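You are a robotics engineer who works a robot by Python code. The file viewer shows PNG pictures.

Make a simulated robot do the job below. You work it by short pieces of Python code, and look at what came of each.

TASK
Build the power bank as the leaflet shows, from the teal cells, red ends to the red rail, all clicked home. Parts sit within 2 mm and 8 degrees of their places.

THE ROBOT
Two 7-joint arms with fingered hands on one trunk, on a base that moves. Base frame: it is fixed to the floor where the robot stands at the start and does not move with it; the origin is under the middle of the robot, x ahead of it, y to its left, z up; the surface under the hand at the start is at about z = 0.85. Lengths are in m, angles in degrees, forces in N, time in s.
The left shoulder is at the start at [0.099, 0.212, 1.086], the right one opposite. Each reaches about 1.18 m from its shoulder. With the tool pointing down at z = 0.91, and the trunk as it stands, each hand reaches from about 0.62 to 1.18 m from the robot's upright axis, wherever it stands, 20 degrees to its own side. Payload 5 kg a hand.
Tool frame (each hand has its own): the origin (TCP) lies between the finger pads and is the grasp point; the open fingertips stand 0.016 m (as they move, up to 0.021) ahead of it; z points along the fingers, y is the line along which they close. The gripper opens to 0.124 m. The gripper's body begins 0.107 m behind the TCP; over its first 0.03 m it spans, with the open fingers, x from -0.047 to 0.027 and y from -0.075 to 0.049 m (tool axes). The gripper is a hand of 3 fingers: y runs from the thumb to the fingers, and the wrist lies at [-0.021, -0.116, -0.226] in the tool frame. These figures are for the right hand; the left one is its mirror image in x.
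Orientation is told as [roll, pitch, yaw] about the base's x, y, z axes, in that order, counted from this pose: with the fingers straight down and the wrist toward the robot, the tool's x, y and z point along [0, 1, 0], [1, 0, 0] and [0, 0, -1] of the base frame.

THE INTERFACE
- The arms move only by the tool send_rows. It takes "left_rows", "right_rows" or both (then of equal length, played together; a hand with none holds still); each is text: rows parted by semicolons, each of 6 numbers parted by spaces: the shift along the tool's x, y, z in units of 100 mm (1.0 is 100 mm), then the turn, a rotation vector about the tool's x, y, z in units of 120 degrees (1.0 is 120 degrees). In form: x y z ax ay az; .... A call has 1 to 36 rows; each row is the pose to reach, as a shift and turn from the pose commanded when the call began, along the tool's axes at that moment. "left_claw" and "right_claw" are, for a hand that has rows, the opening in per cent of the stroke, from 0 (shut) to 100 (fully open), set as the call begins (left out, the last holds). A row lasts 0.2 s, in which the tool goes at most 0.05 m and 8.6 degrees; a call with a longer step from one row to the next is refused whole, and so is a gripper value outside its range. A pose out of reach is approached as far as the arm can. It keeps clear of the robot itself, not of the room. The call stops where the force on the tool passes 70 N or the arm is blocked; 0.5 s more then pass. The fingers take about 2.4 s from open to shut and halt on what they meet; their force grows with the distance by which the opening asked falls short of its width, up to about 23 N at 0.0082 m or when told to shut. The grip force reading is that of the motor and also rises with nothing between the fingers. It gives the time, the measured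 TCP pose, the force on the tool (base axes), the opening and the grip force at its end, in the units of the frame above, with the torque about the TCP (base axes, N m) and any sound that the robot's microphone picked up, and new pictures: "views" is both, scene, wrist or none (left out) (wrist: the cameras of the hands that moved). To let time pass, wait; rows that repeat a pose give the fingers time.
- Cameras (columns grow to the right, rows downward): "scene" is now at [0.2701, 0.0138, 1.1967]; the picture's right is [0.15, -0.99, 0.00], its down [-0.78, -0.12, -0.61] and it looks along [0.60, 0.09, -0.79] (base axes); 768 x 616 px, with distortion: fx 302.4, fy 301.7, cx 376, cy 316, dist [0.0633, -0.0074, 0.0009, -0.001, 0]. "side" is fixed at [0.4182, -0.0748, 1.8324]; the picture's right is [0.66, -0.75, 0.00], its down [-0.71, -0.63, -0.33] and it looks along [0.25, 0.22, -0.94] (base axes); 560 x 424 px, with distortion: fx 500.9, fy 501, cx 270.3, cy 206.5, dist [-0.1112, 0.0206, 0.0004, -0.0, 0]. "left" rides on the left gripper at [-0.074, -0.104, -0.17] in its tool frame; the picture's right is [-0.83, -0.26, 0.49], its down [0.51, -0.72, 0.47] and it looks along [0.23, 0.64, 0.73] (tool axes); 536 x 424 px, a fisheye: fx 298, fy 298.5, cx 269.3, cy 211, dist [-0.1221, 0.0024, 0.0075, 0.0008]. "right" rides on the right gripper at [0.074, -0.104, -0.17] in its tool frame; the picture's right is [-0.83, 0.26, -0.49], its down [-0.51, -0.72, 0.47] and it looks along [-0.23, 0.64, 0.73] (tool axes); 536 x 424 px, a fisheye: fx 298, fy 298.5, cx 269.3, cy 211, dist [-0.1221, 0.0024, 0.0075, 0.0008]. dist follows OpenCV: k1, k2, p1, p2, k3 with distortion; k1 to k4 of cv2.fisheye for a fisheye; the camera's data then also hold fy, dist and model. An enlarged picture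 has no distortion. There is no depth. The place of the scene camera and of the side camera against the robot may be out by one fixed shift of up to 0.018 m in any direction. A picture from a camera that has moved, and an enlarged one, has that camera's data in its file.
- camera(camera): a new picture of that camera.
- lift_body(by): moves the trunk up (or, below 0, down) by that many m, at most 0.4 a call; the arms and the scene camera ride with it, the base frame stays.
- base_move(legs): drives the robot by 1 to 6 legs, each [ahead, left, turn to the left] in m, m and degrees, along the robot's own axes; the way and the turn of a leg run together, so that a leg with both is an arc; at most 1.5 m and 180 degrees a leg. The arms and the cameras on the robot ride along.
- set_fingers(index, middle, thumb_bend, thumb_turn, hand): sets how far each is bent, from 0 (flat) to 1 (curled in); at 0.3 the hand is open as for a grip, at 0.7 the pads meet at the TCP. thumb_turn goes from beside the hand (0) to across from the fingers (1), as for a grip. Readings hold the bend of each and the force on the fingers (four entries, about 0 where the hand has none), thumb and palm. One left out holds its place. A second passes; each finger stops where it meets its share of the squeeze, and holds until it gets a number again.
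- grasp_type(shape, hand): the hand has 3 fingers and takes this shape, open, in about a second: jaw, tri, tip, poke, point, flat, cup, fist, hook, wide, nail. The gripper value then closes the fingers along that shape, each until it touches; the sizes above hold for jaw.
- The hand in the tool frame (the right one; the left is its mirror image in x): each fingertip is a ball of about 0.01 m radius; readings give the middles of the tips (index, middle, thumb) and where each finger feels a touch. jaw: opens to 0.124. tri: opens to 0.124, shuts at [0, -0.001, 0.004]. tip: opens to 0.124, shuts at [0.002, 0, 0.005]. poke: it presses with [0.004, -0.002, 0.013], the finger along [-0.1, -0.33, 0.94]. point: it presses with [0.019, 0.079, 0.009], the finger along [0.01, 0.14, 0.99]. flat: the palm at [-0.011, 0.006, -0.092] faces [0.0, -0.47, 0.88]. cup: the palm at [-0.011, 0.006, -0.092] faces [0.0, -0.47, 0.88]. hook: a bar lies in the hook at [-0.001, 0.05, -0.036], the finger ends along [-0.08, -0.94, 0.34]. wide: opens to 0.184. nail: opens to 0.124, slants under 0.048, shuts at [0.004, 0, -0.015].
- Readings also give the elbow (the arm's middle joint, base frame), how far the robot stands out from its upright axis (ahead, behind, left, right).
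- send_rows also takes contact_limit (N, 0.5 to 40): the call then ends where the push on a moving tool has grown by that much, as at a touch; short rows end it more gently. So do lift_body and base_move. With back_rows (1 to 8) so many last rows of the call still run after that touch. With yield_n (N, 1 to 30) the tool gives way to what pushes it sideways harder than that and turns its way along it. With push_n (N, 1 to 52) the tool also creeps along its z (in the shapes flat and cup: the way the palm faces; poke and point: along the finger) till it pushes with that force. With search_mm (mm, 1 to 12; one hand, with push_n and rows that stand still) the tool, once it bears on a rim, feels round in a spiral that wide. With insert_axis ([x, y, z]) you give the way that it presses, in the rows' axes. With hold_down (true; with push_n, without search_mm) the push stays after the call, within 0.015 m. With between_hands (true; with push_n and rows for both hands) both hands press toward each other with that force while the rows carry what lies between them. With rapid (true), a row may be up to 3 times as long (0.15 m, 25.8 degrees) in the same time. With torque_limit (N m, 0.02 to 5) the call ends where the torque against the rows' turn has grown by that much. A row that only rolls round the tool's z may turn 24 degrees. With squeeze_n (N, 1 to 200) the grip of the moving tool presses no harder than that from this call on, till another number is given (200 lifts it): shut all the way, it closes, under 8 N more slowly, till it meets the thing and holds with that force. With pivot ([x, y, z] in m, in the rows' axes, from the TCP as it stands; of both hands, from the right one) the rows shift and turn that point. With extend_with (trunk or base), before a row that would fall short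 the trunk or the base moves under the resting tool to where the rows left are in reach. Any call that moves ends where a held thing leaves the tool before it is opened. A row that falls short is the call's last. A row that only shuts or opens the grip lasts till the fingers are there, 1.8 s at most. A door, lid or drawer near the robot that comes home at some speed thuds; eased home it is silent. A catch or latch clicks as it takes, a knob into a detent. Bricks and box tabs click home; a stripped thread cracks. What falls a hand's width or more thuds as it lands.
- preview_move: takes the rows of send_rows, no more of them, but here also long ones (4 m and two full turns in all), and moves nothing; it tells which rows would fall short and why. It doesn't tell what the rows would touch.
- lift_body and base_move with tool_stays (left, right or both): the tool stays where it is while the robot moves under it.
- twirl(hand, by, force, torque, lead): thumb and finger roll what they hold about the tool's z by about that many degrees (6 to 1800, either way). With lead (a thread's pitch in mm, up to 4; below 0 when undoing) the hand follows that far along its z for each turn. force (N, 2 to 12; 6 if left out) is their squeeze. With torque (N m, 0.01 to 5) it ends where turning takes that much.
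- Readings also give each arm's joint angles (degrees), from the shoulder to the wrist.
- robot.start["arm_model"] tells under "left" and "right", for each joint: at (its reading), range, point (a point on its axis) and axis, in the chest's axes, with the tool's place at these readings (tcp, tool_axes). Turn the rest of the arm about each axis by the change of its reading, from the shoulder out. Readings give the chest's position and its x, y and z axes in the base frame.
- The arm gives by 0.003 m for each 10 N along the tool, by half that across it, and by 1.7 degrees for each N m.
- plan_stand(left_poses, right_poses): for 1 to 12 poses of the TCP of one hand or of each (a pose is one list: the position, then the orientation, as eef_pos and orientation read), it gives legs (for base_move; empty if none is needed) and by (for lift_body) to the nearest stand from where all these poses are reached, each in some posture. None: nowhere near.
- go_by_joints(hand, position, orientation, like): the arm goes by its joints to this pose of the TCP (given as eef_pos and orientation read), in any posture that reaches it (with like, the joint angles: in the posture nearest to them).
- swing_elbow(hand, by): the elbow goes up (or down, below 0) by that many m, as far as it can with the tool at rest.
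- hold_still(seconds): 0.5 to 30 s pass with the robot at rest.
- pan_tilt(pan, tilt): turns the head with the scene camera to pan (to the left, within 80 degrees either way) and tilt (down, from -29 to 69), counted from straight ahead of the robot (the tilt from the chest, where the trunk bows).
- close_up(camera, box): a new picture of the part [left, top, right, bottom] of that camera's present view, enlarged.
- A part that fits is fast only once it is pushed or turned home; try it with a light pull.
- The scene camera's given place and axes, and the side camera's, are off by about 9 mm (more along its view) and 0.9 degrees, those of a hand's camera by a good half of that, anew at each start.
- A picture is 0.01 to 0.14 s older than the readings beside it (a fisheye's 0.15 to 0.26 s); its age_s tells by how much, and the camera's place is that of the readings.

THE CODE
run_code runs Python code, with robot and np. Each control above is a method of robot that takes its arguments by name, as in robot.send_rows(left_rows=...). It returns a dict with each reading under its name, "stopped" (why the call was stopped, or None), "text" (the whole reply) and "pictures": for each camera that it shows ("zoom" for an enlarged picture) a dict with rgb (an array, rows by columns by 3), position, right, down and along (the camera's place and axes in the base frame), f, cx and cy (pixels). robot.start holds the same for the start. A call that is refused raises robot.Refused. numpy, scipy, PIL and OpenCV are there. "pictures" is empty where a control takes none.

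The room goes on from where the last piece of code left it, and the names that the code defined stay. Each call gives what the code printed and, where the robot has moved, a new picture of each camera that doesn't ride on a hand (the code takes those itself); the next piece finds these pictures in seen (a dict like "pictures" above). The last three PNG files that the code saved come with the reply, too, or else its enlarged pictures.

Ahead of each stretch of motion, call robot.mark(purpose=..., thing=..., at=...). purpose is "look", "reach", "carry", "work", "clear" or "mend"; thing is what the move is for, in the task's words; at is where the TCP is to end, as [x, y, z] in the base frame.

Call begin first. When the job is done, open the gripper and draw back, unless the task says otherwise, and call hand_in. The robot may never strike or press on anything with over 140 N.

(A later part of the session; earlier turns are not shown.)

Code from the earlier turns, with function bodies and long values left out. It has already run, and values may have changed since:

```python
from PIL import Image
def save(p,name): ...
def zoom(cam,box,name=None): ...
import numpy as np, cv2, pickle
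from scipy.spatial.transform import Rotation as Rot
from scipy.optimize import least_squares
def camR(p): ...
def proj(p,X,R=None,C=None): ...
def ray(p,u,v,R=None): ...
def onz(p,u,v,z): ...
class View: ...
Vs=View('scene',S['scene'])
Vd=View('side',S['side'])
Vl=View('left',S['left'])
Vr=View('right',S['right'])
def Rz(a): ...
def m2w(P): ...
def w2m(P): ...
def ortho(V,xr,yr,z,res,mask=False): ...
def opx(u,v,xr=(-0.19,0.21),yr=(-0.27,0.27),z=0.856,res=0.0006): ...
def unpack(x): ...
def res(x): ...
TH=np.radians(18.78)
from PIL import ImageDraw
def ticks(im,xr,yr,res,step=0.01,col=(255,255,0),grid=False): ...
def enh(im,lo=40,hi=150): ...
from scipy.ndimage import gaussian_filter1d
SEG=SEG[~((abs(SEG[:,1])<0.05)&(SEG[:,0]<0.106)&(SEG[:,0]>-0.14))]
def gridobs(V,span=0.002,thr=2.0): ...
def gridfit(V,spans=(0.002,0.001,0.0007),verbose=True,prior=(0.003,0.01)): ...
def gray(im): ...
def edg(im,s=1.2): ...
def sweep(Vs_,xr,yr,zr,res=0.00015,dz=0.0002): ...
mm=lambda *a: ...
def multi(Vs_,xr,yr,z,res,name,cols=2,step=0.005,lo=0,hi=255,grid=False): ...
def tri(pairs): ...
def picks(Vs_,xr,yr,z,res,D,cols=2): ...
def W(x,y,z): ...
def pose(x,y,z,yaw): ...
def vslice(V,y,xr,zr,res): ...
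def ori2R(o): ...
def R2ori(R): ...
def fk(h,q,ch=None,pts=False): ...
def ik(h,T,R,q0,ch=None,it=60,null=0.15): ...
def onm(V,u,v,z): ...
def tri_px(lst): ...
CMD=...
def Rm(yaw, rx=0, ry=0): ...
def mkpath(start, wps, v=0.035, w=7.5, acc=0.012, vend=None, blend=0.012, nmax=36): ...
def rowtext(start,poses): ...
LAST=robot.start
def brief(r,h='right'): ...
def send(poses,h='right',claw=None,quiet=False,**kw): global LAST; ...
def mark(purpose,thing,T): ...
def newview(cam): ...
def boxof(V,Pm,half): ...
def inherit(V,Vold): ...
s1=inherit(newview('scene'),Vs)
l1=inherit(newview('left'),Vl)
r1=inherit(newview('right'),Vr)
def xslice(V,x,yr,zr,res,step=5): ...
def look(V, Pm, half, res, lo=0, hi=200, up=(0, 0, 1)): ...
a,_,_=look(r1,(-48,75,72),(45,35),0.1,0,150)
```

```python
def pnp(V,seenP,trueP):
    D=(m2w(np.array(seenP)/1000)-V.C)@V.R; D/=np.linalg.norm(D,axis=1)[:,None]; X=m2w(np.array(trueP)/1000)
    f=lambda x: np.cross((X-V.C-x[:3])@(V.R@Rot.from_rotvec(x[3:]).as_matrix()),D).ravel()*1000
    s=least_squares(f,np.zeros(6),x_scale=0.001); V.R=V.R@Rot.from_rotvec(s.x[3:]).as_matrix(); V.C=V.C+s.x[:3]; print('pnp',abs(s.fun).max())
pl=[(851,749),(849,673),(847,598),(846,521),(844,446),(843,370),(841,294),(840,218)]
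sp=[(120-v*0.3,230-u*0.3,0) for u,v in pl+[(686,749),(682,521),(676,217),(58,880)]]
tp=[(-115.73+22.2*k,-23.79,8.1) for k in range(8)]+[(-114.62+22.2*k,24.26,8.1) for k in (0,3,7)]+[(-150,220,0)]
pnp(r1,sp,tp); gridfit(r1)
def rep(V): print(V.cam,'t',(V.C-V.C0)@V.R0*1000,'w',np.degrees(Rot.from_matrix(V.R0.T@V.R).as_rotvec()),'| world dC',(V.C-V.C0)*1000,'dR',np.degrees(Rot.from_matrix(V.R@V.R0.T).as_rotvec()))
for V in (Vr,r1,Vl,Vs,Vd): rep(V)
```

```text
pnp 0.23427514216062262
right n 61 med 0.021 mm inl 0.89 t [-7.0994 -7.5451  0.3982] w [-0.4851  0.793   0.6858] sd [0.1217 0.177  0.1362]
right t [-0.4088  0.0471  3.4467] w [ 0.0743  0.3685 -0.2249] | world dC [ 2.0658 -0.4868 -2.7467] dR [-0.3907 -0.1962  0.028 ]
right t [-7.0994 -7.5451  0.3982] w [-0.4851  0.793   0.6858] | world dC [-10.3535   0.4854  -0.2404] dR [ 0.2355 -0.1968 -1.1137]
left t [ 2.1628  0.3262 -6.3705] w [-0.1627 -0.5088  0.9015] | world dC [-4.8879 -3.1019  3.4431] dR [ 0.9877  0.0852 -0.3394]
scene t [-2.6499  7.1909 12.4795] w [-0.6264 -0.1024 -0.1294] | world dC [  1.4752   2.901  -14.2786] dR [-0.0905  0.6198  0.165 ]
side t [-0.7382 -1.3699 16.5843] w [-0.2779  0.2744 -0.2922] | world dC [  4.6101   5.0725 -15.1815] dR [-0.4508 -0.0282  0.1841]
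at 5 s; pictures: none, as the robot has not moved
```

```python
for t in r1.tiles[:3]+r1.tiles[-2:]: print(t['position'],t['right'],t['age_s'])
print(r1.base['position'],r1.base['right'],r1.base['age_s'])
r=robot.camera(camera='right'); print(r['text']); p=r['pictures']['right']; print(p['position'],p['right'],p['age_s'])
r2=View('right',p); r2.R,r2.C=r1.R.copy(),r1.C.copy(); r2.cover([150,200,330,380],80,80); gridfit(r2)
T,R=fk('right',LAST['right_joint angles'],(np.array(LAST['chest position']),np.array(LAST['chest axes']).T)); print(T,R2ori(R),CMD['right'][0])
for V,(T,R) in ((Vr,(np.array([0.7328,-0.1272,1.1243]),ori2R([0,0,0]))),(r1,CMD['right'])):
    print('nom',R.T@(V.C0-T),(R.T@V.R0).T.round(4).tolist()); print('fit',R.T@(V.C-T),(R.T@V.R).T.round(4).tolist())
```

```text
[0.5503 0.0833 1.0887] [0.6987 0.5199 0.4915] 0.183
[0.5503 0.0833 1.0887] [0.6987 0.5199 0.4915] 0.183
[0.5503 0.0833 1.0887] [0.6987 0.5199 0.4915] 0.183
[0.5503 0.0833 1.0887] [0.6987 0.5199 0.4915] 0.183
[0.5503 0.0833 1.0887] [0.6987 0.5199 0.4915] 0.183
[0.5503 0.0833 1.0887] [0.6987 0.5199 0.4915] 0.183
taken
[0.5503 0.0833 1.0887] [0.6987 0.5199 0.4915] 0.183
right n 28 med 0.016 mm inl 0.96 t [-7.446  -6.3481  0.1409] w [-0.2311  0.8822  0.7784] sd [0.5055 0.4757 0.3196]
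[0.5855 0.2045 0.919 ] [  0.0475   0.0971 109.0065] [0.5867 0.2038 0.9191]
nom [ 0.0728 -0.1026 -0.1706] [[-0.8299, 0.2617, -0.4928], [-0.5071, -0.7222, 0.4704], [-0.2327, 0.6403, 0.732]]
fit [ 0.0723 -0.1005 -0.1679] [[-0.8264, 0.2604, -0.4993], [-0.5106, -0.7203, 0.4694], [-0.2374, 0.6429, 0.7282]]
nom [ 0.0733 -0.1023 -0.1696] [[-0.8288, 0.2673, -0.4915], [-0.5106, -0.7204, 0.4693], [-0.2286, 0.64, 0.7336]]
fit [ 0.0829 -0.0986 -0.1693] [[-0.8316, 0.2498, -0.496], [-0.4987, -0.7289, 0.469], [-0.2444, 0.6374, 0.7307]]
at 5 s; pictures: 140_zoom.png, 141_zoom.png, 142_zoom.png
```

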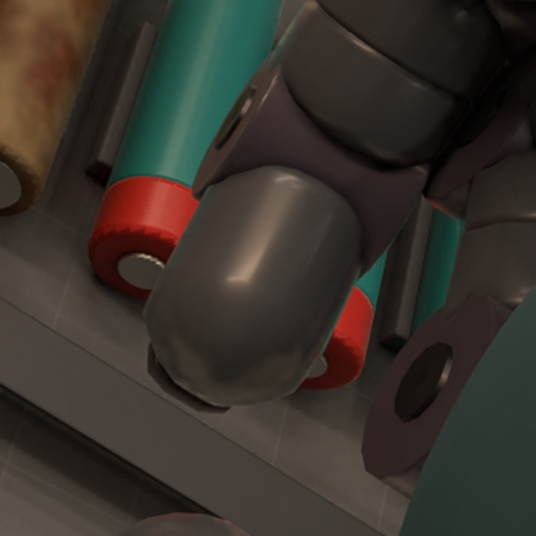

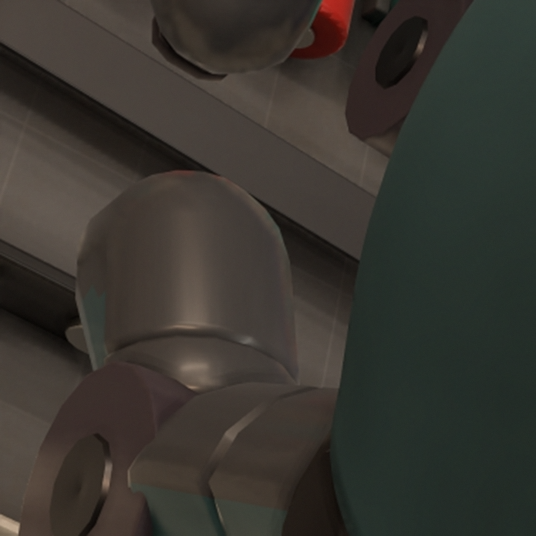

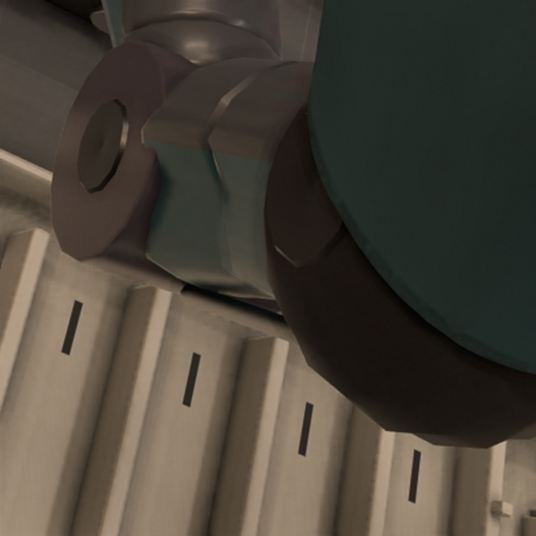

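```python
r1.tiles+=r2.tiles
a,fa,_=look(s1,(-48,75,75),(55,45),0.1,0,150)
b,fb,_=look(r1,(-53,75,75),(50,45),0.1,0,150); Image.fromarray(b).save('b.png')
c,fc,_=look(l1,(-53,85,75),(50,45),0.1,0,200); Image.fromarray(c).save('c.png')
```

```text
at 5 s; pictures: b.png, c.png
```

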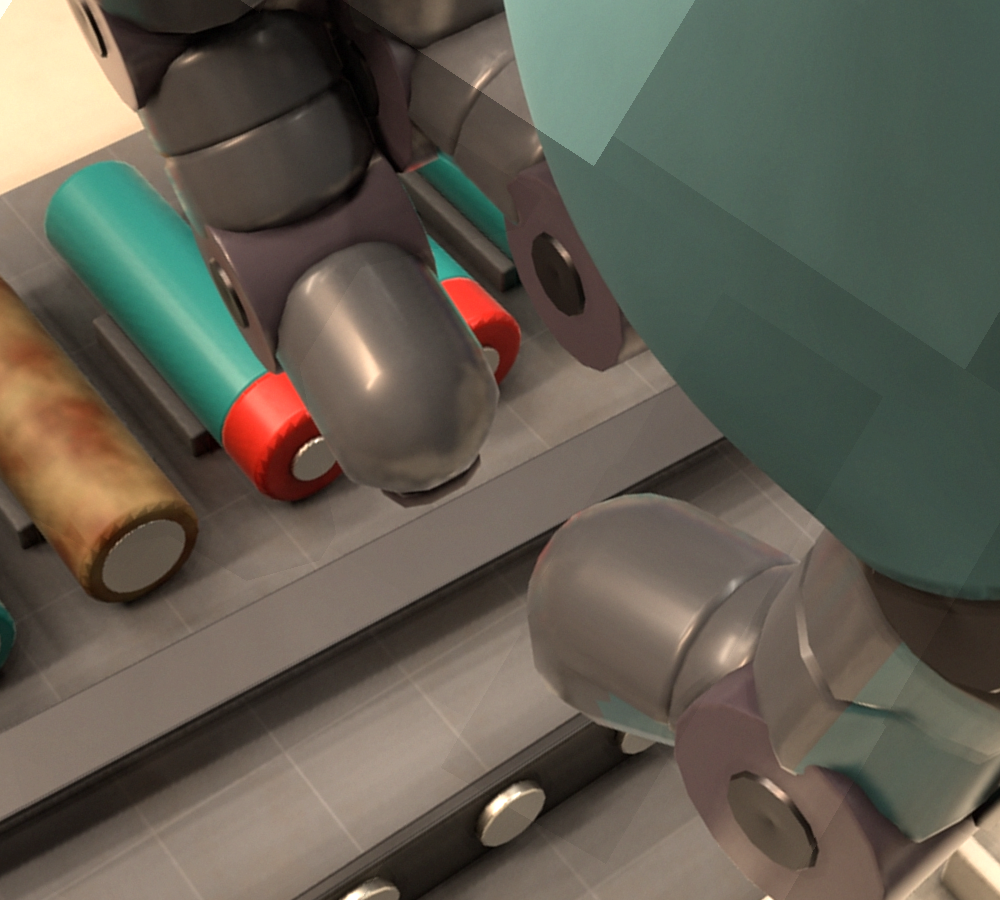

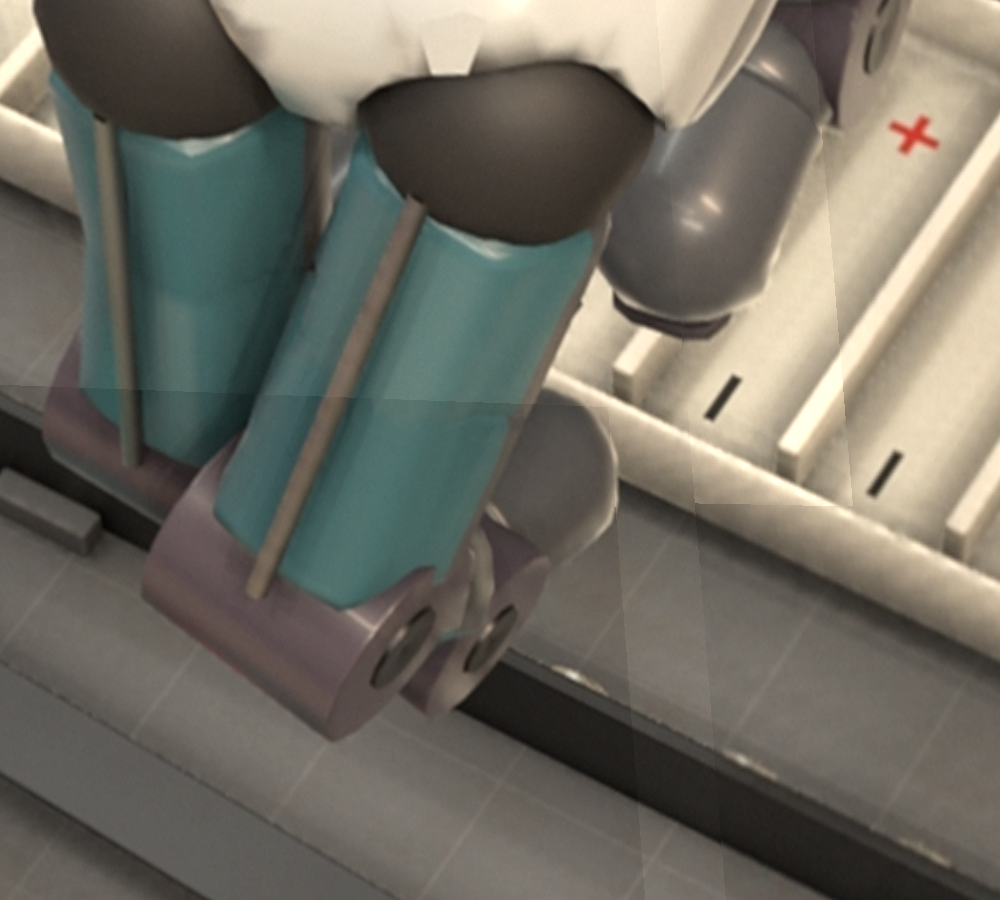

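```python
print('idx DIP',tri([(s1,fa(172,491)),(r1,fb(227,293)),(l1,fc(492,641))]))
print('idx DIP s,l',tri([(s1,fa(172,491)),(l1,fc(492,641))]))
print('thumb IP',tri([(s1,fa(1014,526)),(r1,fb(771,823))]))
print('mid DIP',tri([(s1,fa(537,267)),(r1,fb(557,275))]))
def circ(pts):
    p=np.array(pts,float); s=np.linalg.lstsq(np.c_[2*p,np.ones(len(p))],(p**2).sum(1),rcond=None)[0]; return s[:2],np.sqrt(s[2]+s[0]**2+s[1]**2)
ci=[circ([(425,410),(455,436),(478,470),(484,505),(476,545),(450,578),(420,594)]),circ([(345,470),(380,488),(425,490),(465,470),(490,430),(497,390),(488,355)]),circ([(560,391),(597,415),(617,462),(612,512),(585,550)])]
ct=[circ([(720,408),(680,428),(652,462),(642,505),(648,555),(670,590)]),circ([(650,494),(605,501),(565,524),(540,556),(528,595),(533,655)]),circ([(601,262),(625,295),(680,318),(730,312),(765,285)])]
print(ci,ct)
bi=tri([(s1,fa(*ci[0][0])),(r1,fb(*ci[1][0])),(l1,fc(*ci[2][0]))]); bt=tri([(s1,fa(*ct[0][0])),(r1,fb(*ct[1][0])),(l1,fc(*ct[2][0]))])
print(bi,bt)
T,R=CMD['right']
for tp in LAST['right_fingertips']: print(w2m(T+R@np.array(tp))*1000)
```

```text
idx DIP (array([-65.2368, 107.6556,  77.8249]), np.float64(1.599223963128137))
idx DIP s,l (array([-65.9753, 107.8611,  78.3773]), np.float64(1.2947671956414428))
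thumb IP (array([-61.8318,  26.1711,  81.7718]), np.float64(1.030324602629601))
mid DIP (array([-45.0747,  76.7246,  94.1449]), np.float64(0.3613054210197936))
[(array([384.9931, 502.584 ]), np.float64(98.99792611106632)), (array([404.0772, 398.0128]), np.float64(93.4579550582142)), (array([525.3349, 477.3218]), np.float64(93.66506949002193))] [(array([751.0557, 513.8636]), np.float64(110.864813395018)), (array([645.0211, 613.1059]), np.float64(119.26146449046512)), (array([690.5252, 220.7301]), np.float64(98.65630198596217))]
(array([-57.056 ,  87.7085,  74.0406]), np.float64(2.207933917051838)) (array([-55.2537,  51.5317,  76.0119]), np.float64(1.792399152669431))
[-50.1  91.3  72.6]
[-32.1  69.2 115.2]
[-48.2  55.5  74. ]
at 5 s; pictures: none, as the robot has not moved
```

```python
r=robot.hold_still(seconds=0.5); LAST=r; brief(r)
def cover3(V,pts,half,tw,th):
    uv=proj(V.base,m2w(np.array(pts,float)/1000),V.R,V.C); V.cover([uv[:,0].min()-half,uv[:,1].min()-half,uv[:,0].max()+half,uv[:,1].max()+half],tw,th)
s2=inherit(newview('scene'),s1); l2=inherit(newview('left'),l1); r3=inherit(newview('right'),r1)
s2.cover([160,160,500,345],128,102); gridfit(s2)
l2.cover([330,90,520,290],70,70); gridfit(l2)
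r3.cover([110,170,390,424],80,80)
Image.fromarray(ticks(enh(ortho(r3,(-0.16,0.12),(-0.1,0.23),0.0081,0.0003),20,190),(-0.16,0.12),(-0.1,0.23),0.0003,0.01,col=(255,0,255),grid=True)).save('a.png')
for V in (r1,r3): print(V.base['position'],V.base['right'],V.base['age_s'])
```

```text
t 5.2 stop None | tcp(m) [-45.6  73.   57.3] ori [0.1, 0.1, 108.8] F [0.0, 0.4, 0.7] open 0.016 grip 0.0 ff [0.1, 0.0, 0.0, 0.0, 0.0, 0.0] | tips [[0.0051, 0.0183, -0.0146], [-0.0129, -0.0038, -0.0572], [0.0032, -0.0175, -0.016]]
scene n 290 med 0.029 mm inl 0.89 t [-2.9097  7.3415 12.7222] w [-0.6032 -0.0799 -0.1219] sd [0.0381 0.0791 0.0661]
left n 259 med 0.052 mm inl 0.97 t [ 2.3756  0.2779 -6.5561] w [-0.1479 -0.5351  0.9194] sd [0.0629 0.0978 0.0831]
[0.5503 0.0833 1.0887] [0.6987 0.5199 0.4915] 0.183
[0.5501 0.0831 1.0887] [0.6999 0.5179 0.492 ] 0.192
at 5 s; pictures: scene, side, a.png
```

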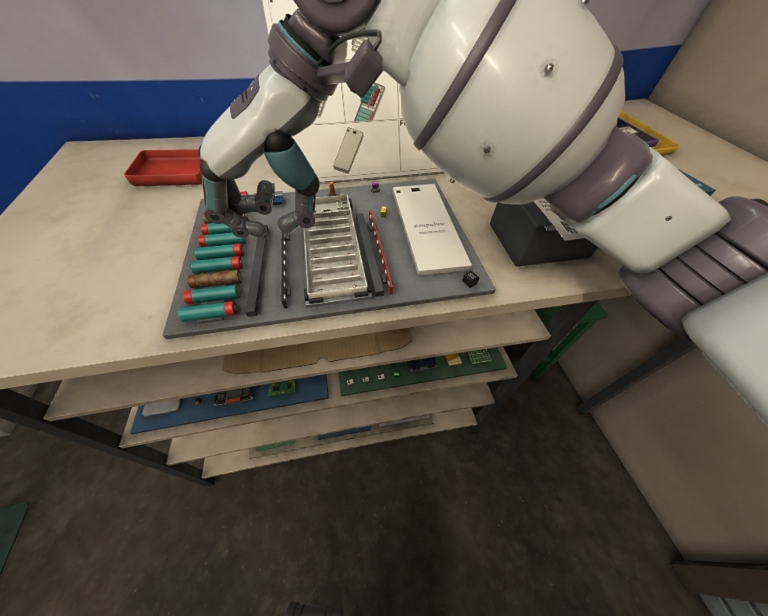

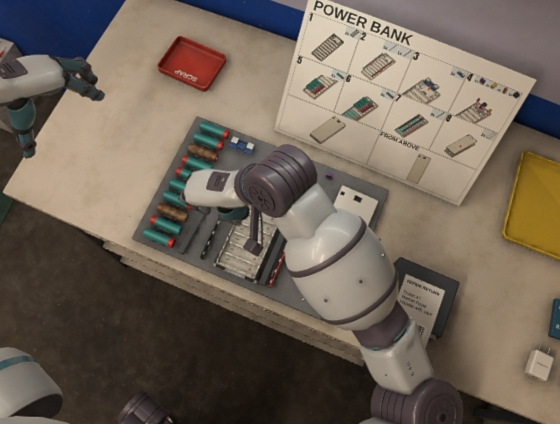

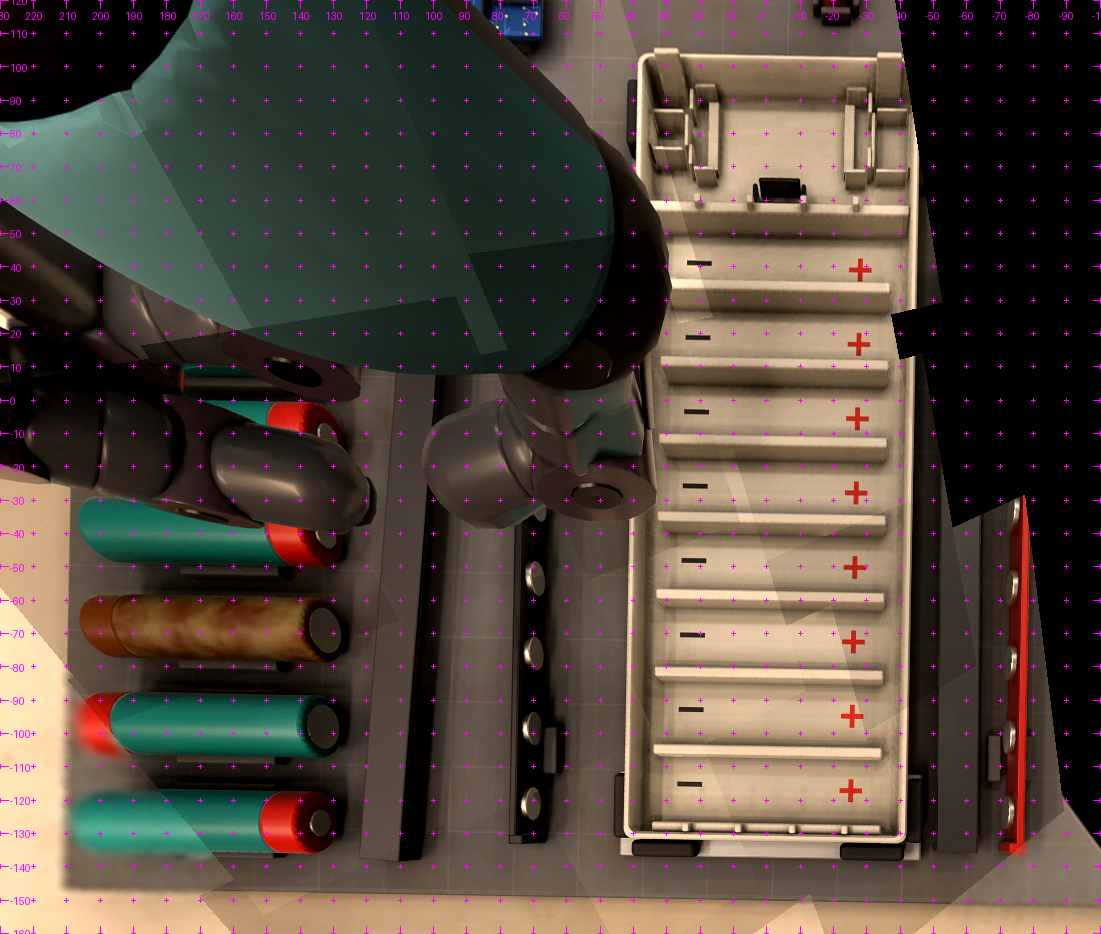

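```python
def gridobs(V,span=0.002,thr=1.6):
    ds=0.0001; o=np.arange(-span-0.001,span+0.001+1e-9,ds); a=np.linspace(-0.004,0.004,24)
    n=np.where(SEG[:,2:3]==0,[[1,0,0]],[[0,1,0]]).astype(float); t=np.where(SEG[:,2:3]==0,[[0,1,0]],[[1,0,0]]).astype(float)
    c=np.c_[SEG[:,:2],np.zeros(len(SEG))]
    X=c[:,None,None,:]+a[None,:,None,None]*t[:,None,None,:]+o[None,None,:,None]*n[:,None,None,:]
    im,m=V.sample(m2w(X.reshape(-1,len(o),3)),mask=True)
    im=im.reshape(len(SEG),len(a),len(o),3).astype(float); m=m.reshape(len(SEG),-1).all(1)
    g=im.mean(-1); out=[]; I=np.arange(8,len(o)-8)
    for i in np.where(m)[0]:
        parts=gaussian_filter1d(g[i].reshape(3,8,-1).mean(1),1.3,axis=1,mode='nearest'); sm=parts.mean(0)
        rid=(parts[:,I]-0.5*(parts[:,I-6]+parts[:,I+6])); asym=abs(sm[I-6]-sm[I+6]); sc=rid.min(0)-0.5*asym
        ok=(sm[I]>30)&(sm[I]<185)&(rid.max(0)<0.22*sm[I]); sc=np.where(ok,sc,-9); sc[:2]=-9; sc[-2:]=-9
        j=np.argmax(sc)
        if sc[j]<thr*0.6: continue
        rr=rid.mean(0); j=max(1,j-2)+np.argmax(rr[max(1,j-2):min(len(I)-1,j+3)]); k=I[j]
        mu=im[i][:,k-5:k+6].mean((0,1))
        if (mu.max()-mu.min())>0.42*mu.mean() or mu[1]>mu[0]*1.15 or rr[j]<thr or rr[j]<max(rr[j-1],rr[j+1]): continue
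        kk=k+0.5*(rr[j-1]-rr[j+1])/(rr[j-1]-2*rr[j]+rr[j+1]-1e-9)
        Xo=m2w(c[i]+n[i]*(o[0]+kk*ds)); d=(Xo-V.C)@V.R
        out.append((i,d/np.linalg.norm(d),n[i],c[i],o[0]+kk*ds))
    return out
pl=[(850,790),(852,716),(853,642),(855,567),(856,492),(857,418),(859,344),(860,270)]
sp=[(120-v*0.3,230-u*0.3,8.1) for u,v in pl+[(689,784),(693,560),(699,263)]]+[(120-888*0.3,230-62*0.3,8.1)]
pnp(r3,sp,tp0:=[(-115.73+22.2*k,-23.79,8.1) for k in range(8)]+[(-114.62+22.2*k,24.26,8.1) for k in (0,3,7)]+[(-150,220,0)])
gridfit(r3); gridfit(s2); gridfit(l2); gridfit(Vr); rep(r3); rep(Vr)
a,fa,_=look(s2,(-48,75,75),(55,45),0.1,0,150); Image.fromarray(a).save('a.png')
b,fb,_=look(r3,(-53,75,75),(50,45),0.1,0,150); Image.fromarray(b).save('b.png')
c,fc,_=look(l2,(-53,85,75),(50,45),0.1,0,200); Image.fromarray(c).save('c.png')
```

```text
pnp 0.15371740002260992
right n 100 med 0.023 mm inl 0.82 t [-6.5098 -7.0678  2.6278] w [-0.0268  0.3281 -0.1365] sd [0.0873 0.1078 0.1142]
scene n 364 med 0.028 mm inl 0.85 t [-2.5558  7.266  12.7064] w [-0.6104 -0.1069 -0.1294] sd [0.0342 0.0807 0.0575]
left n 306 med 0.052 mm inl 0.95 t [ 2.4079  0.231  -6.5708] w [-0.1512 -0.5375  0.9218] sd [0.0626 0.0827 0.078 ]
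right n 323 med 0.040 mm inl 0.84 t [-0.4253  0.1552  3.4447] w [ 0.0858  0.3713 -0.2191] sd [0.1592 0.0937 0.0828]
right t [-6.5098 -7.0678  2.6278] w [-0.0268  0.3281 -0.1365] | world dC [-9.5729  2.0822 -1.8059] dR [ 0.2139 -0.2769 -0.0674]
right t [-0.4253  0.1552  3.4447] w [ 0.0858  0.3713 -0.2191] | world dC [ 1.9822 -0.5275 -2.8042] dR [-0.3859 -0.2085  0.028 ]
at 5 s; pictures: a.png, b.png, c.png
```

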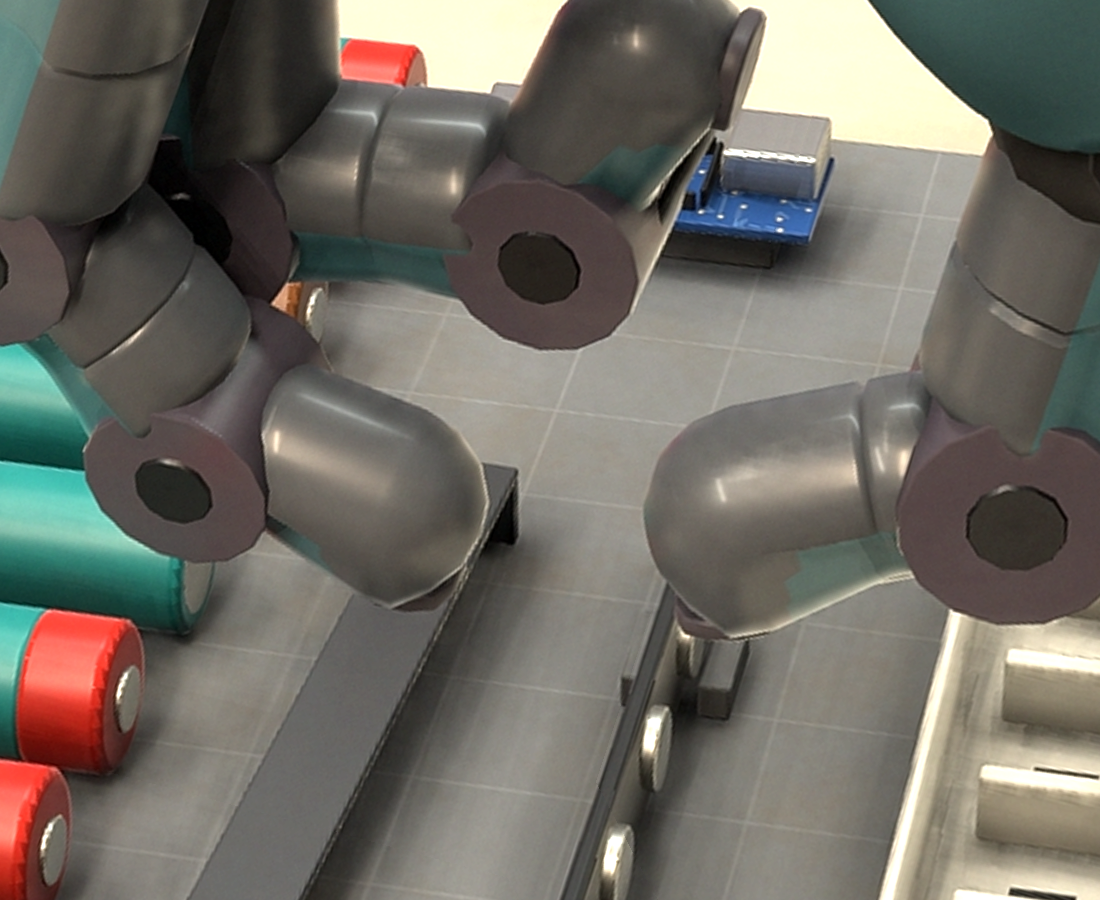

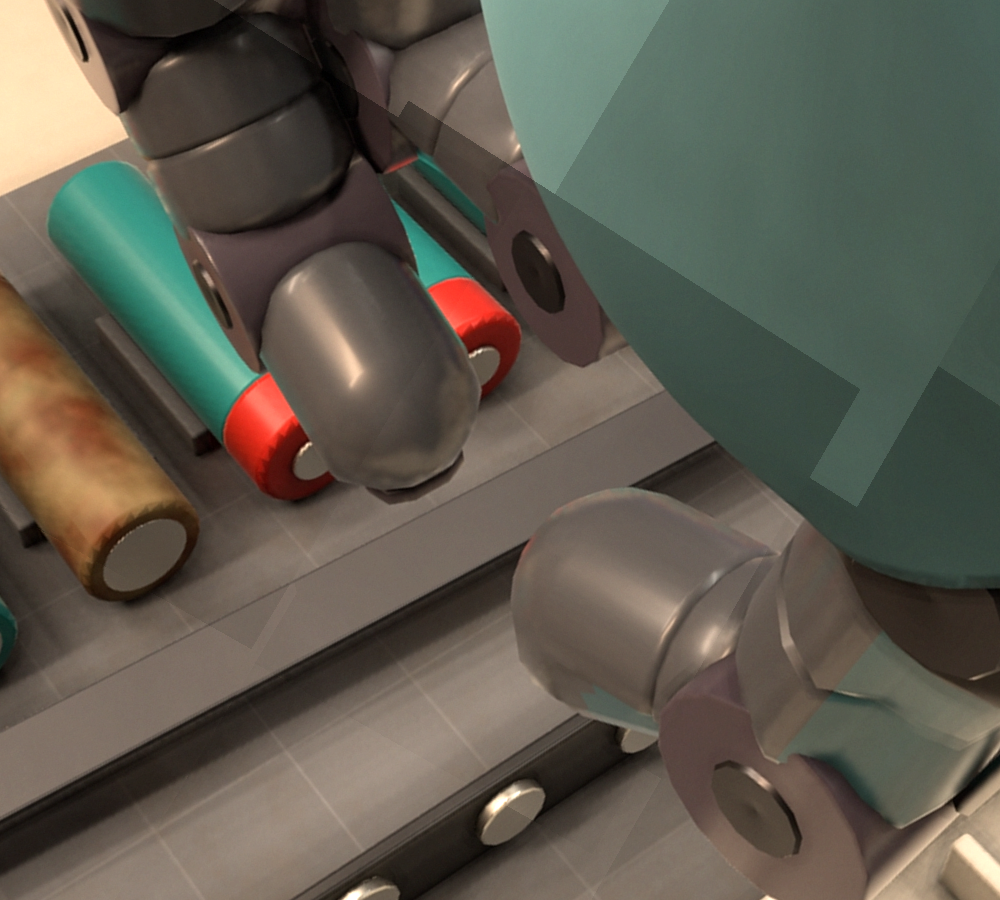

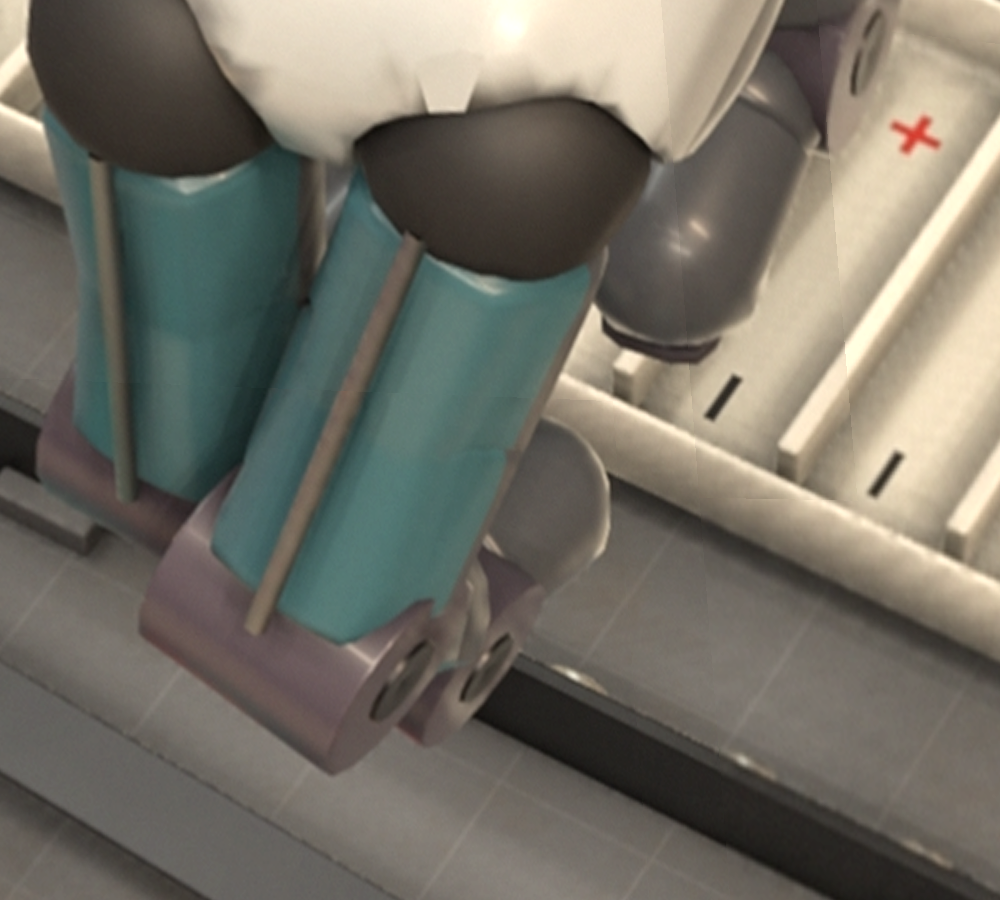

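```python
print('idx DIP',tri([(s2,fa(174,490)),(r3,fb(212,295)),(l2,fc(487,670))]))
print('thumb IP',tri([(s2,fa(1017,527)),(r3,fb(755,810))]))
print('mid DIP',tri([(s2,fa(539,267)),(r3,fb(537,272))]))
ci=[circ([(428,410),(458,436),(480,470),(486,505),(478,545),(452,578),(422,594)]),circ([(328,470),(363,487),(408,488),(448,468),(473,428),(480,388),(471,353)]),circ([(550,418),(588,441),(609,487),(605,538),(578,575)])]
ct=[circ([(723,408),(683,428),(655,462),(645,505),(651,555),(673,590)]),circ([(632,488),(588,495),(548,518),(523,550),(512,590),(518,650)]),circ([(592,287),(615,320),(670,343),(720,337),(755,310)])]
bi=tri([(s2,fa(*ci[0][0])),(r3,fb(*ci[1][0])),(l2,fc(*ci[2][0]))]); bt=tri([(s2,fa(*ct[0][0])),(r3,fb(*ct[1][0])),(l2,fc(*ct[2][0]))])
print(bi,bt,[round(c[1],1) for c in ci+ct])
print('idx nail',tri([(s2,fa(448,596)),(r3,fb(424,496))]))
print('thumb nail',tri([(s2,fa(680,618)),(l2,fc(655,358))]))
T,R=CMD['right']
for tp in LAST['right_fingertips']: print(w2m(T+R@np.array(tp))*1000)
```

```text
idx DIP (array([-65.7322, 108.861 ,  76.9703]), np.float64(0.12790568412169673))
thumb IP (array([-62.9083,  26.58  ,  82.984 ]), np.float64(0.10484151194630717))
mid DIP (array([-47.8912,  76.1147,  96.2522]), np.float64(0.008884651283121511))
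(array([-57.5669,  89.0336,  73.3675]), np.float64(0.5025079705024642)) (array([-55.1723,  52.9435,  74.991 ]), np.float64(0.7355306511239551)) [np.float64(99.4), np.float64(94.5), np.float64(91.6), np.float64(110.9), np.float64(117.6), np.float64(97.6)]
idx nail (array([-56.7991,  83.5089,  61.8267]), np.float64(0.07053378897372974))
thumb nail (array([-56.8895,  59.6572,  63.1815]), np.float64(0.2621068563925718))
[-50.1  91.3  72.6]
[-32.1  69.2 115.2]
[-48.2  55.5  74. ]
at 5 s; pictures: none, as the robot has not moved
```

```python
RZ=Rz(TH)
T,R=CMD['right']
Ttrue=m2w(np.array([-52.2,70.55,58.9])/1000)
HC_t=R.T@(r3.C-Ttrue); HC_R=R.T@r3.R
print(HC_t)
def handpose(V):
    R=V.R@HC_R.T; return V.C-R@HC_t,R
def hp_m(V):
    T,R=handpose(V); return w2m(T)*1000,RZ.T@R
T0,R0_=handpose(Vr); print((w2m(T0)-w2m([0.7328,-0.1272,1.1243]))*1000,R2ori(R0_))
OFF=Ttrue-T
HE=[]
def wrist(box=(110,170,400,424),tile=80,spans=(0.0025,0.001,0.0007),fit=True):
    V=newview('right'); T,R=CMD['right']; V.R=R@HC_R; V.C=T+OFF+R@HC_t; V.cover(box,tile,tile)
    if fit:
        gridfit(V,spans=spans,verbose=False); Th,Rh=handpose(V); V.T=Th; V.Rh=Rh
        J=np.c_[np.eye(3),-np.cross(np.eye(3),Th-V.C)@V.R*-1]
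        dr=np.degrees(Rot.from_matrix(RZ.T@Rh@R.T@RZ).as_rotvec())
        print('wrist n',V.ng,'TCP',(w2m(Th)*1000).round(2),'-cmd',(RZ.T@(Th-T)*1000).round(2),'drot',dr.round(2),'sdC',(np.sqrt(np.diag(V.cov))[:3]*1000).round(2))
        HE.append((T.copy(),R.copy(),V.C.copy(),V.R.copy(),V.ng))
    return V
def fixed(cam,pts=None,half=25,fit=False):
    global SREF,LREF
    ref=SREF if cam=='scene' else LREF if cam=='left' else Vd
    V=newview(cam); V.R=ref.R.copy(); V.C=ref.C.copy(); tw,th={'scene':(128,102),'left':(70,70),'side':(93,70)}[cam]
    if fit:
        V.cover({'scene':[160,160,500,345],'left':[330,90,520,290],'side':[128,105,400,332]}[cam],tw,th); gridfit(V,verbose=False,spans=(0.0015,0.0007))
        print(cam,'moved',((V.C-ref.C)*1000).round(2),np.degrees(Rot.from_matrix(V.R@ref.R.T).as_rotvec()).round(3),'n',V.ng)
        if cam=='scene': SREF=V
        if cam=='left': LREF=V
    if pts is not None: cover3(V,pts,half,tw,th)
    return V
SREF,LREF=s2,l2
mark('reach','black rail',W(-45,73,58))
r=robot.grasp_type(shape='jaw',hand='right'); brief(r)
def tgt(x,y,z,R): return (W(x,y,z)-OFF,R)
p=mkpath(CMD['right'],[tgt(-45,72.2,50,Rm(90))],v=0.0015,acc=0.001)
print(len(p))
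r=send(p+[p[-1]]*2,claw=10)
```

```text
[ 0.0747 -0.095  -0.1669]
[-5.9668 -1.01    1.3226] [-0.0932 -0.1545 -0.0961]
t 6.1 stop None | tcp(m) [-45.7  72.9  57.3] ori [0.1, 0.1, 108.8] F [-0.4, -0.1, -0.2] open 0.1138 grip 0.0 ff [0.0, 0.1, 0.1, 0.0, 0.0, 0.0] | tips [[0.0079, 0.0682, 0.005], [-0.0158, 0.0622, 0.0051], [0.001, -0.0697, 0.0034]]
9
t 8.6 stop None | tcp(m) [-35.6  73.5  48.7] ori [0.1, 0.1, 108.8] F [0.6, -0.7, 1.7] open 0.0148 grip 0.0 ff [0.0, 0.0, 0.0, 0.0, 0.1, 0.0] | tips [[0.008, 0.0147, 0.0046], [-0.0151, 0.0159, 0.0048], [0.0002, -0.0175, 0.0031]]
    ["right joints allow a turn about the tool's z of: [210.0, -150.0]"]
at 9 s; pictures: scene, side
```

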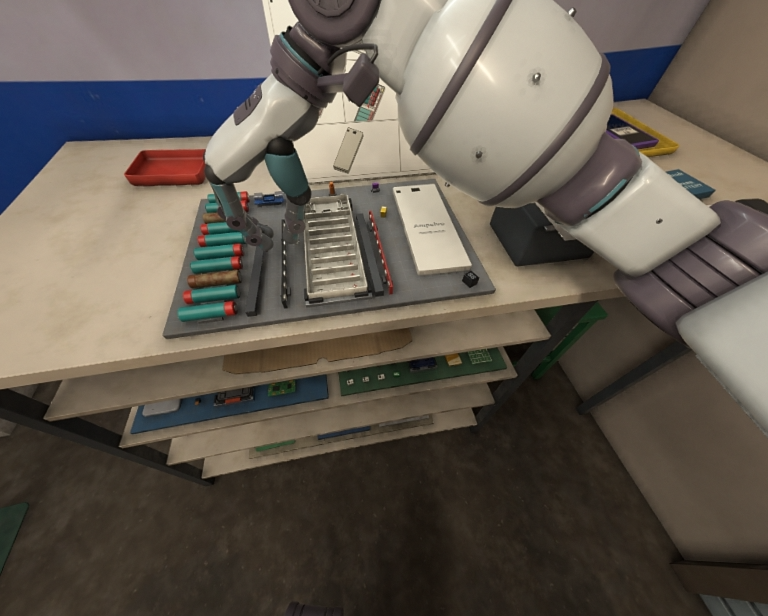

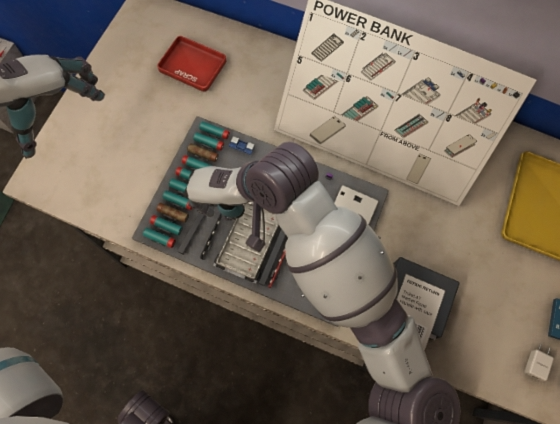

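```python
r4=wrist(); s4=fixed('scene',[(-45,72,45)],50,fit=True); l4=fixed('left',[(-45,72,45)],20)
def trio(Vs_,Pm,half,res,name,his=None,cols=None):
    out=[look(V,Pm,half,res,0,(his or {}).get(V.cam,{'left':230}.get(V.cam,170))) for V in Vs_]
    cols=cols or len(out); ims=[o[0] for o in out]
    while len(ims)%cols: ims.append(ims[0]*0)
    Image.fromarray(np.vstack([np.hstack(ims[i:i+cols]) for i in range(0,len(ims),cols)])).save(name)
    H,Wd=out[0][0].shape[:2]
    def f(*pts):
        ks=[int(u//Wd)+cols*int(v//H) for u,v in pts]
        return tri([(Vs_[k],out[k][1](u%Wd,v%H)) for k,(u,v) in zip(ks,pts)])
    f.out=out; f.W=Wd; f.H=H
    return f
f=trio([s4,r4,l4],(-45,72,52),(40,35),0.1,'a.png',cols=2)
print(LAST['text'])
```

```text
wrist n 108 TCP [-43.11  71.43  49.94] -cmd [-5.31 -3.22  0.84] drot [-0.03  0.05 -0.03] sdC [0.09 0.13 0.1 ]
scene moved [-0.05 -0.11  0.03] [ 0.006 -0.001  0.003] n 354
time_s: 8.6
left_eef_pos: [0.5004, 0.4459, 1.1088]
left_orientation: [0.0, 0.0, 0.0]
left_ft_force: [-1.0, -0.9, 0.6]
left_mean force: [0.13, -0.12, -0.34]
left_torque: [0.01, 0.04, -0.02]
left_opening: 0.1236
left_gripper_force: 0.0
left_shape: jaw
left_bend: [0.3, 0.3, 0.3, 0.97]
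left_finger forces: [0.0, 0.1, 0.0, 0.0, 0.1, 0.0]
left_fingertips: [[-0.0092, 0.0702, 0.0046], [0.016, 0.0708, 0.0044], [0.0005, -0.0723, 0.0022]]
left_joint angles: [39.5, 82.5, 41.3, 129.8, 89.9, -99.7, 35.2]
left_elbow: [0.1277, 0.6902, 1.0471]
right_eef_pos: [0.5955, 0.2073, 0.9098]
right_orientation: [0.1, 0.1, 108.8]
right_ft_force: [0.6, -0.7, 1.7]
right_mean force: [-0.26, 0.0, 0.02]
right_torque: [-0.01, 0.01, -0.01]
right_opening: 0.0148
right_gripper_force: 0.0
right_shape: jaw
right_bend: [0.67, 0.66, 0.65, 1.0]
right_finger forces: [0.0, 0.0, 0.0, 0.0, 0.1, 0.0]
right_fingertips: [[0.008, 0.0147, 0.0046], [-0.0151, 0.0159, 0.0048], [0.0002, -0.0175, 0.0031]]
right_joint angles: [106.6, 12.1, -60.8, 101.3, 90.9, -83.9, -25.2]
right_elbow: [0.5538, -0.2831, 0.9409]
right joints allow a turn about the tool's z of: [210.0, -150.0]
trunk travel left (down, up): [-0.275, 0.288]
robot x, y, heading: [-0.0, -0.0013, -0.0]
stands out: [0.727, 0.297, 0.774, 0.36]
chest position: [0.0819, 0.0, 1.0979]
chest axes: [[0.8071, 0.0, -0.5904], [0.0, 1.0, 0.0], [0.5904, 0.0, 0.8071]]
head pan, tilt: [8.5, 52.5]
at 9 s; pictures: a.png
```

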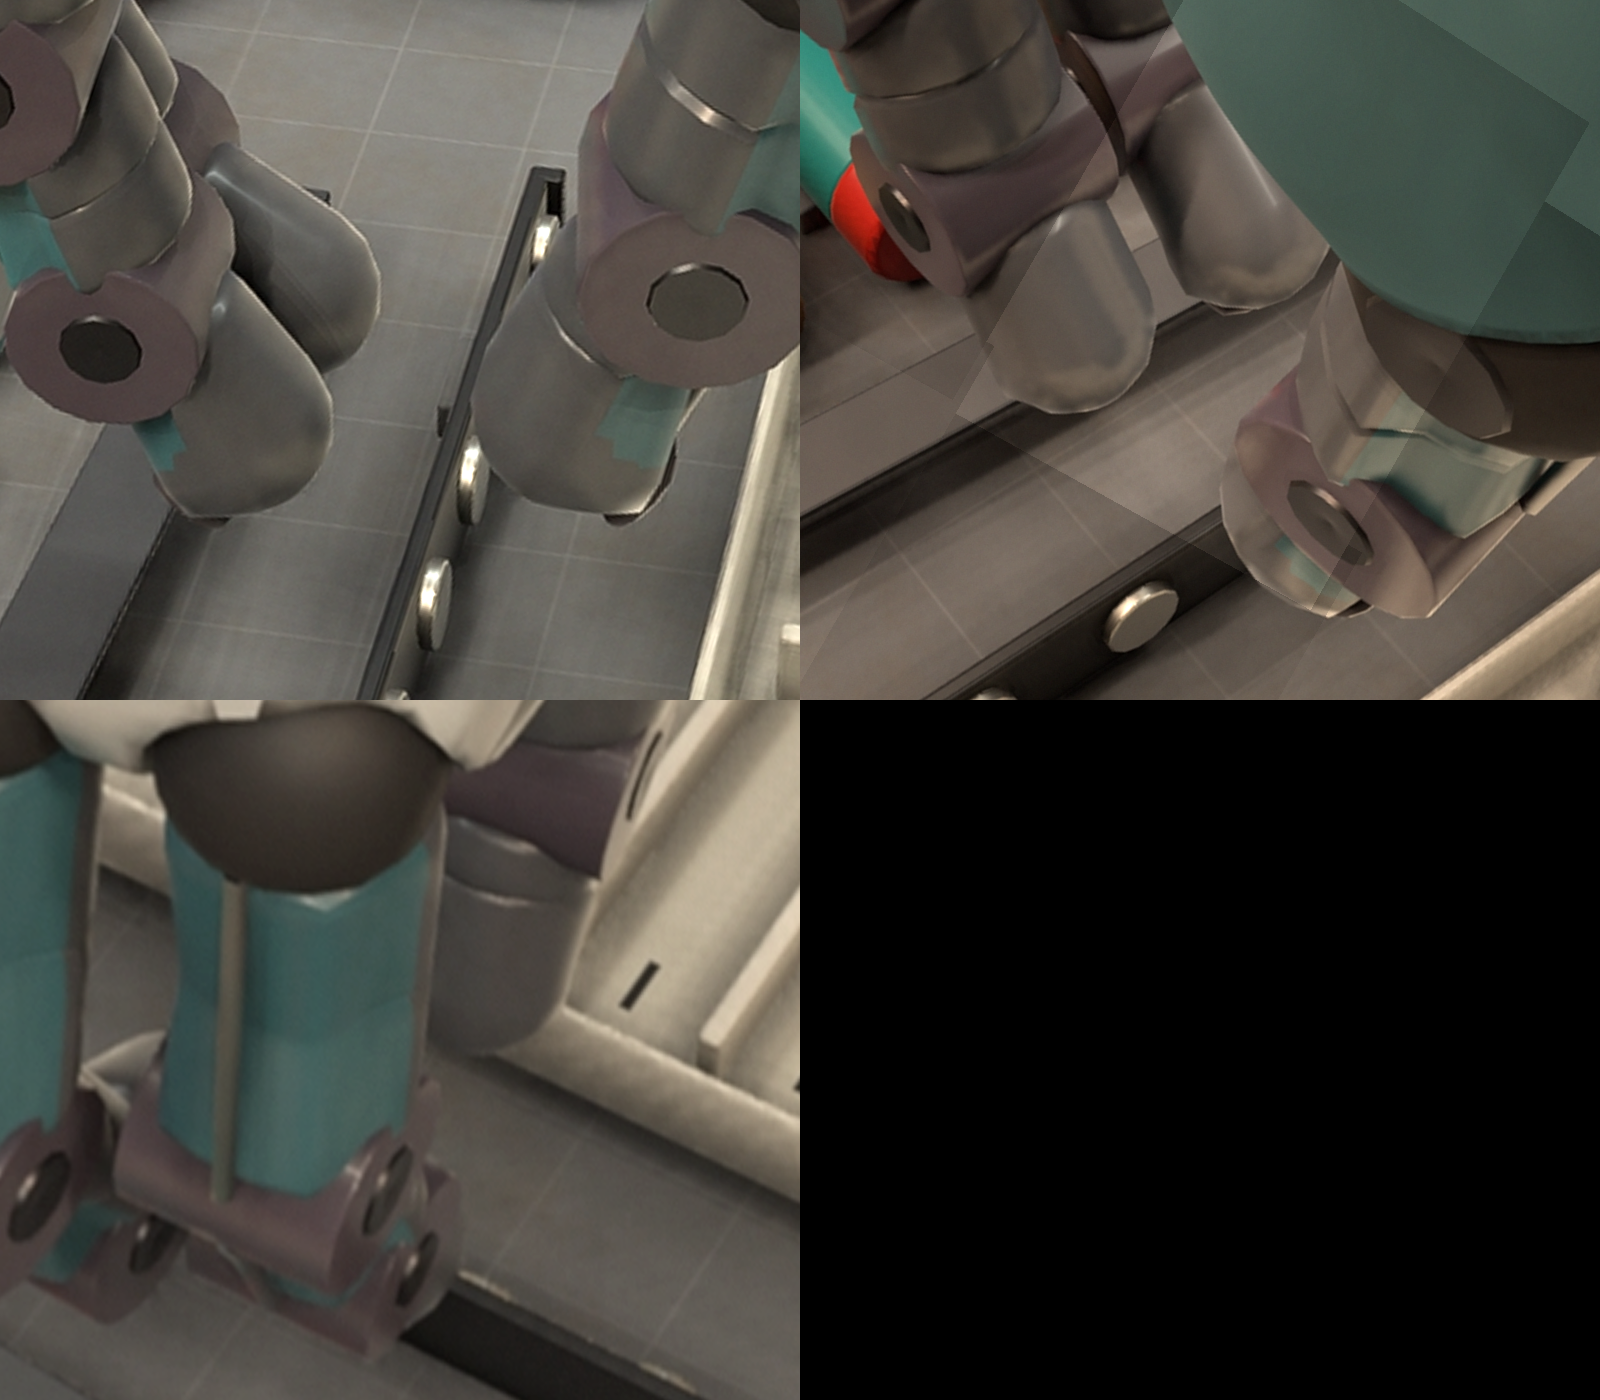

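```python
def ball(f,*arcs,r=None):
    cs=[circ(a) for a in arcs]; X,e=f(*[tuple(c[0]) for c in cs]); return X,round(e,2),[round(c[1]/10,1) for c in cs]
def intool(V,X):
    T,R=hp_m(V); return R.T@(np.array(X)-T)
for n,arcs in dict(i=[[(300,348),(325,385),(332,425),(322,470),(290,503),(240,518)],[(1005,385),(1050,411),(1100,408),(1138,380),(1153,330)]],
   m=[[(348,218),(375,258),(381,300),(368,340),(335,368)],[(1178,275),(1215,303),(1260,306),(1300,290),(1322,258)]],
   t=[[(487,352),(473,400),(482,455),(515,492),(570,510)],[(1222,490),(1232,555),(1270,595),(1320,617)],[(435,1035),(470,1053),(520,1045),(560,1012)]]).items():
    X,e,rr=ball(f,*arcs); print(n,X,e,rr,intool(r4,X))
print(f((100,349),(905,217),(417,1270)),f((697,302),(1330,523)))
X=f((210,524),(1060,414)); 
# overlay of the balls from readings
def overlay(name,f,fn):
    I=Image.open(name); D=ImageDraw.Draw(I); cols=I.size[0]//f.W
    for k,o in enumerate(f.out): fn(D,lambda X,o=o,k=k:o[2](X)+[f.W*(k%cols),f.H*(k//cols)],k)
    I.save(name)
def drawballs(Vs_,cs,r=10):
    def fn(D,px,k):
        for c in cs:
            d=np.array(c)-w2m(Vs_[k].C)*1000; d/=np.linalg.norm(d); a=np.cross(d,[0,0,1]); a/=np.linalg.norm(a); b=np.cross(d,a)
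            for t in np.linspace(0,2*np.pi,60): u,v=px(c+r*(a*np.cos(t)+b*np.sin(t))); D.ellipse([u-1,v-1,u+1,v+1],fill=(0,255,0))
    return fn
T,R=hp_m(r4); cs=[T+R@np.array(t)*1000 for t in LAST['right_fingertips']]; print(cs)
overlay('a.png',f,drawballs([s4,r4,l4],cs))
```

```text
i [-50.8488  87.2434  44.5509] 0.43 [np.float64(9.7), np.float64(8.4)] [ 7.7387 15.8148  5.383 ]
m [-27.2951  87.1337  44.6122] 0.29 [np.float64(9.1), np.float64(8.4)] [-15.815   15.7185   5.3026]
t [-43.5511  53.9007  45.3547] 1.44 [np.float64(10.3), np.float64(11.4), np.float64(8.5)] [  0.4224 -17.5242   4.592 ]
(array([-62.2691,  98.0134,  60.5016]), np.float64(0.1502921254678666)) (array([-54.8096,  41.093 ,  69.2685]), np.float64(0.07259146753028263))
[array([-51.1102,  86.1292,  45.3348]), array([-28.0096,  87.3158,  45.1153]), array([-43.3275,  53.9256,  46.8464])]
at 9 s; pictures: a.png
```

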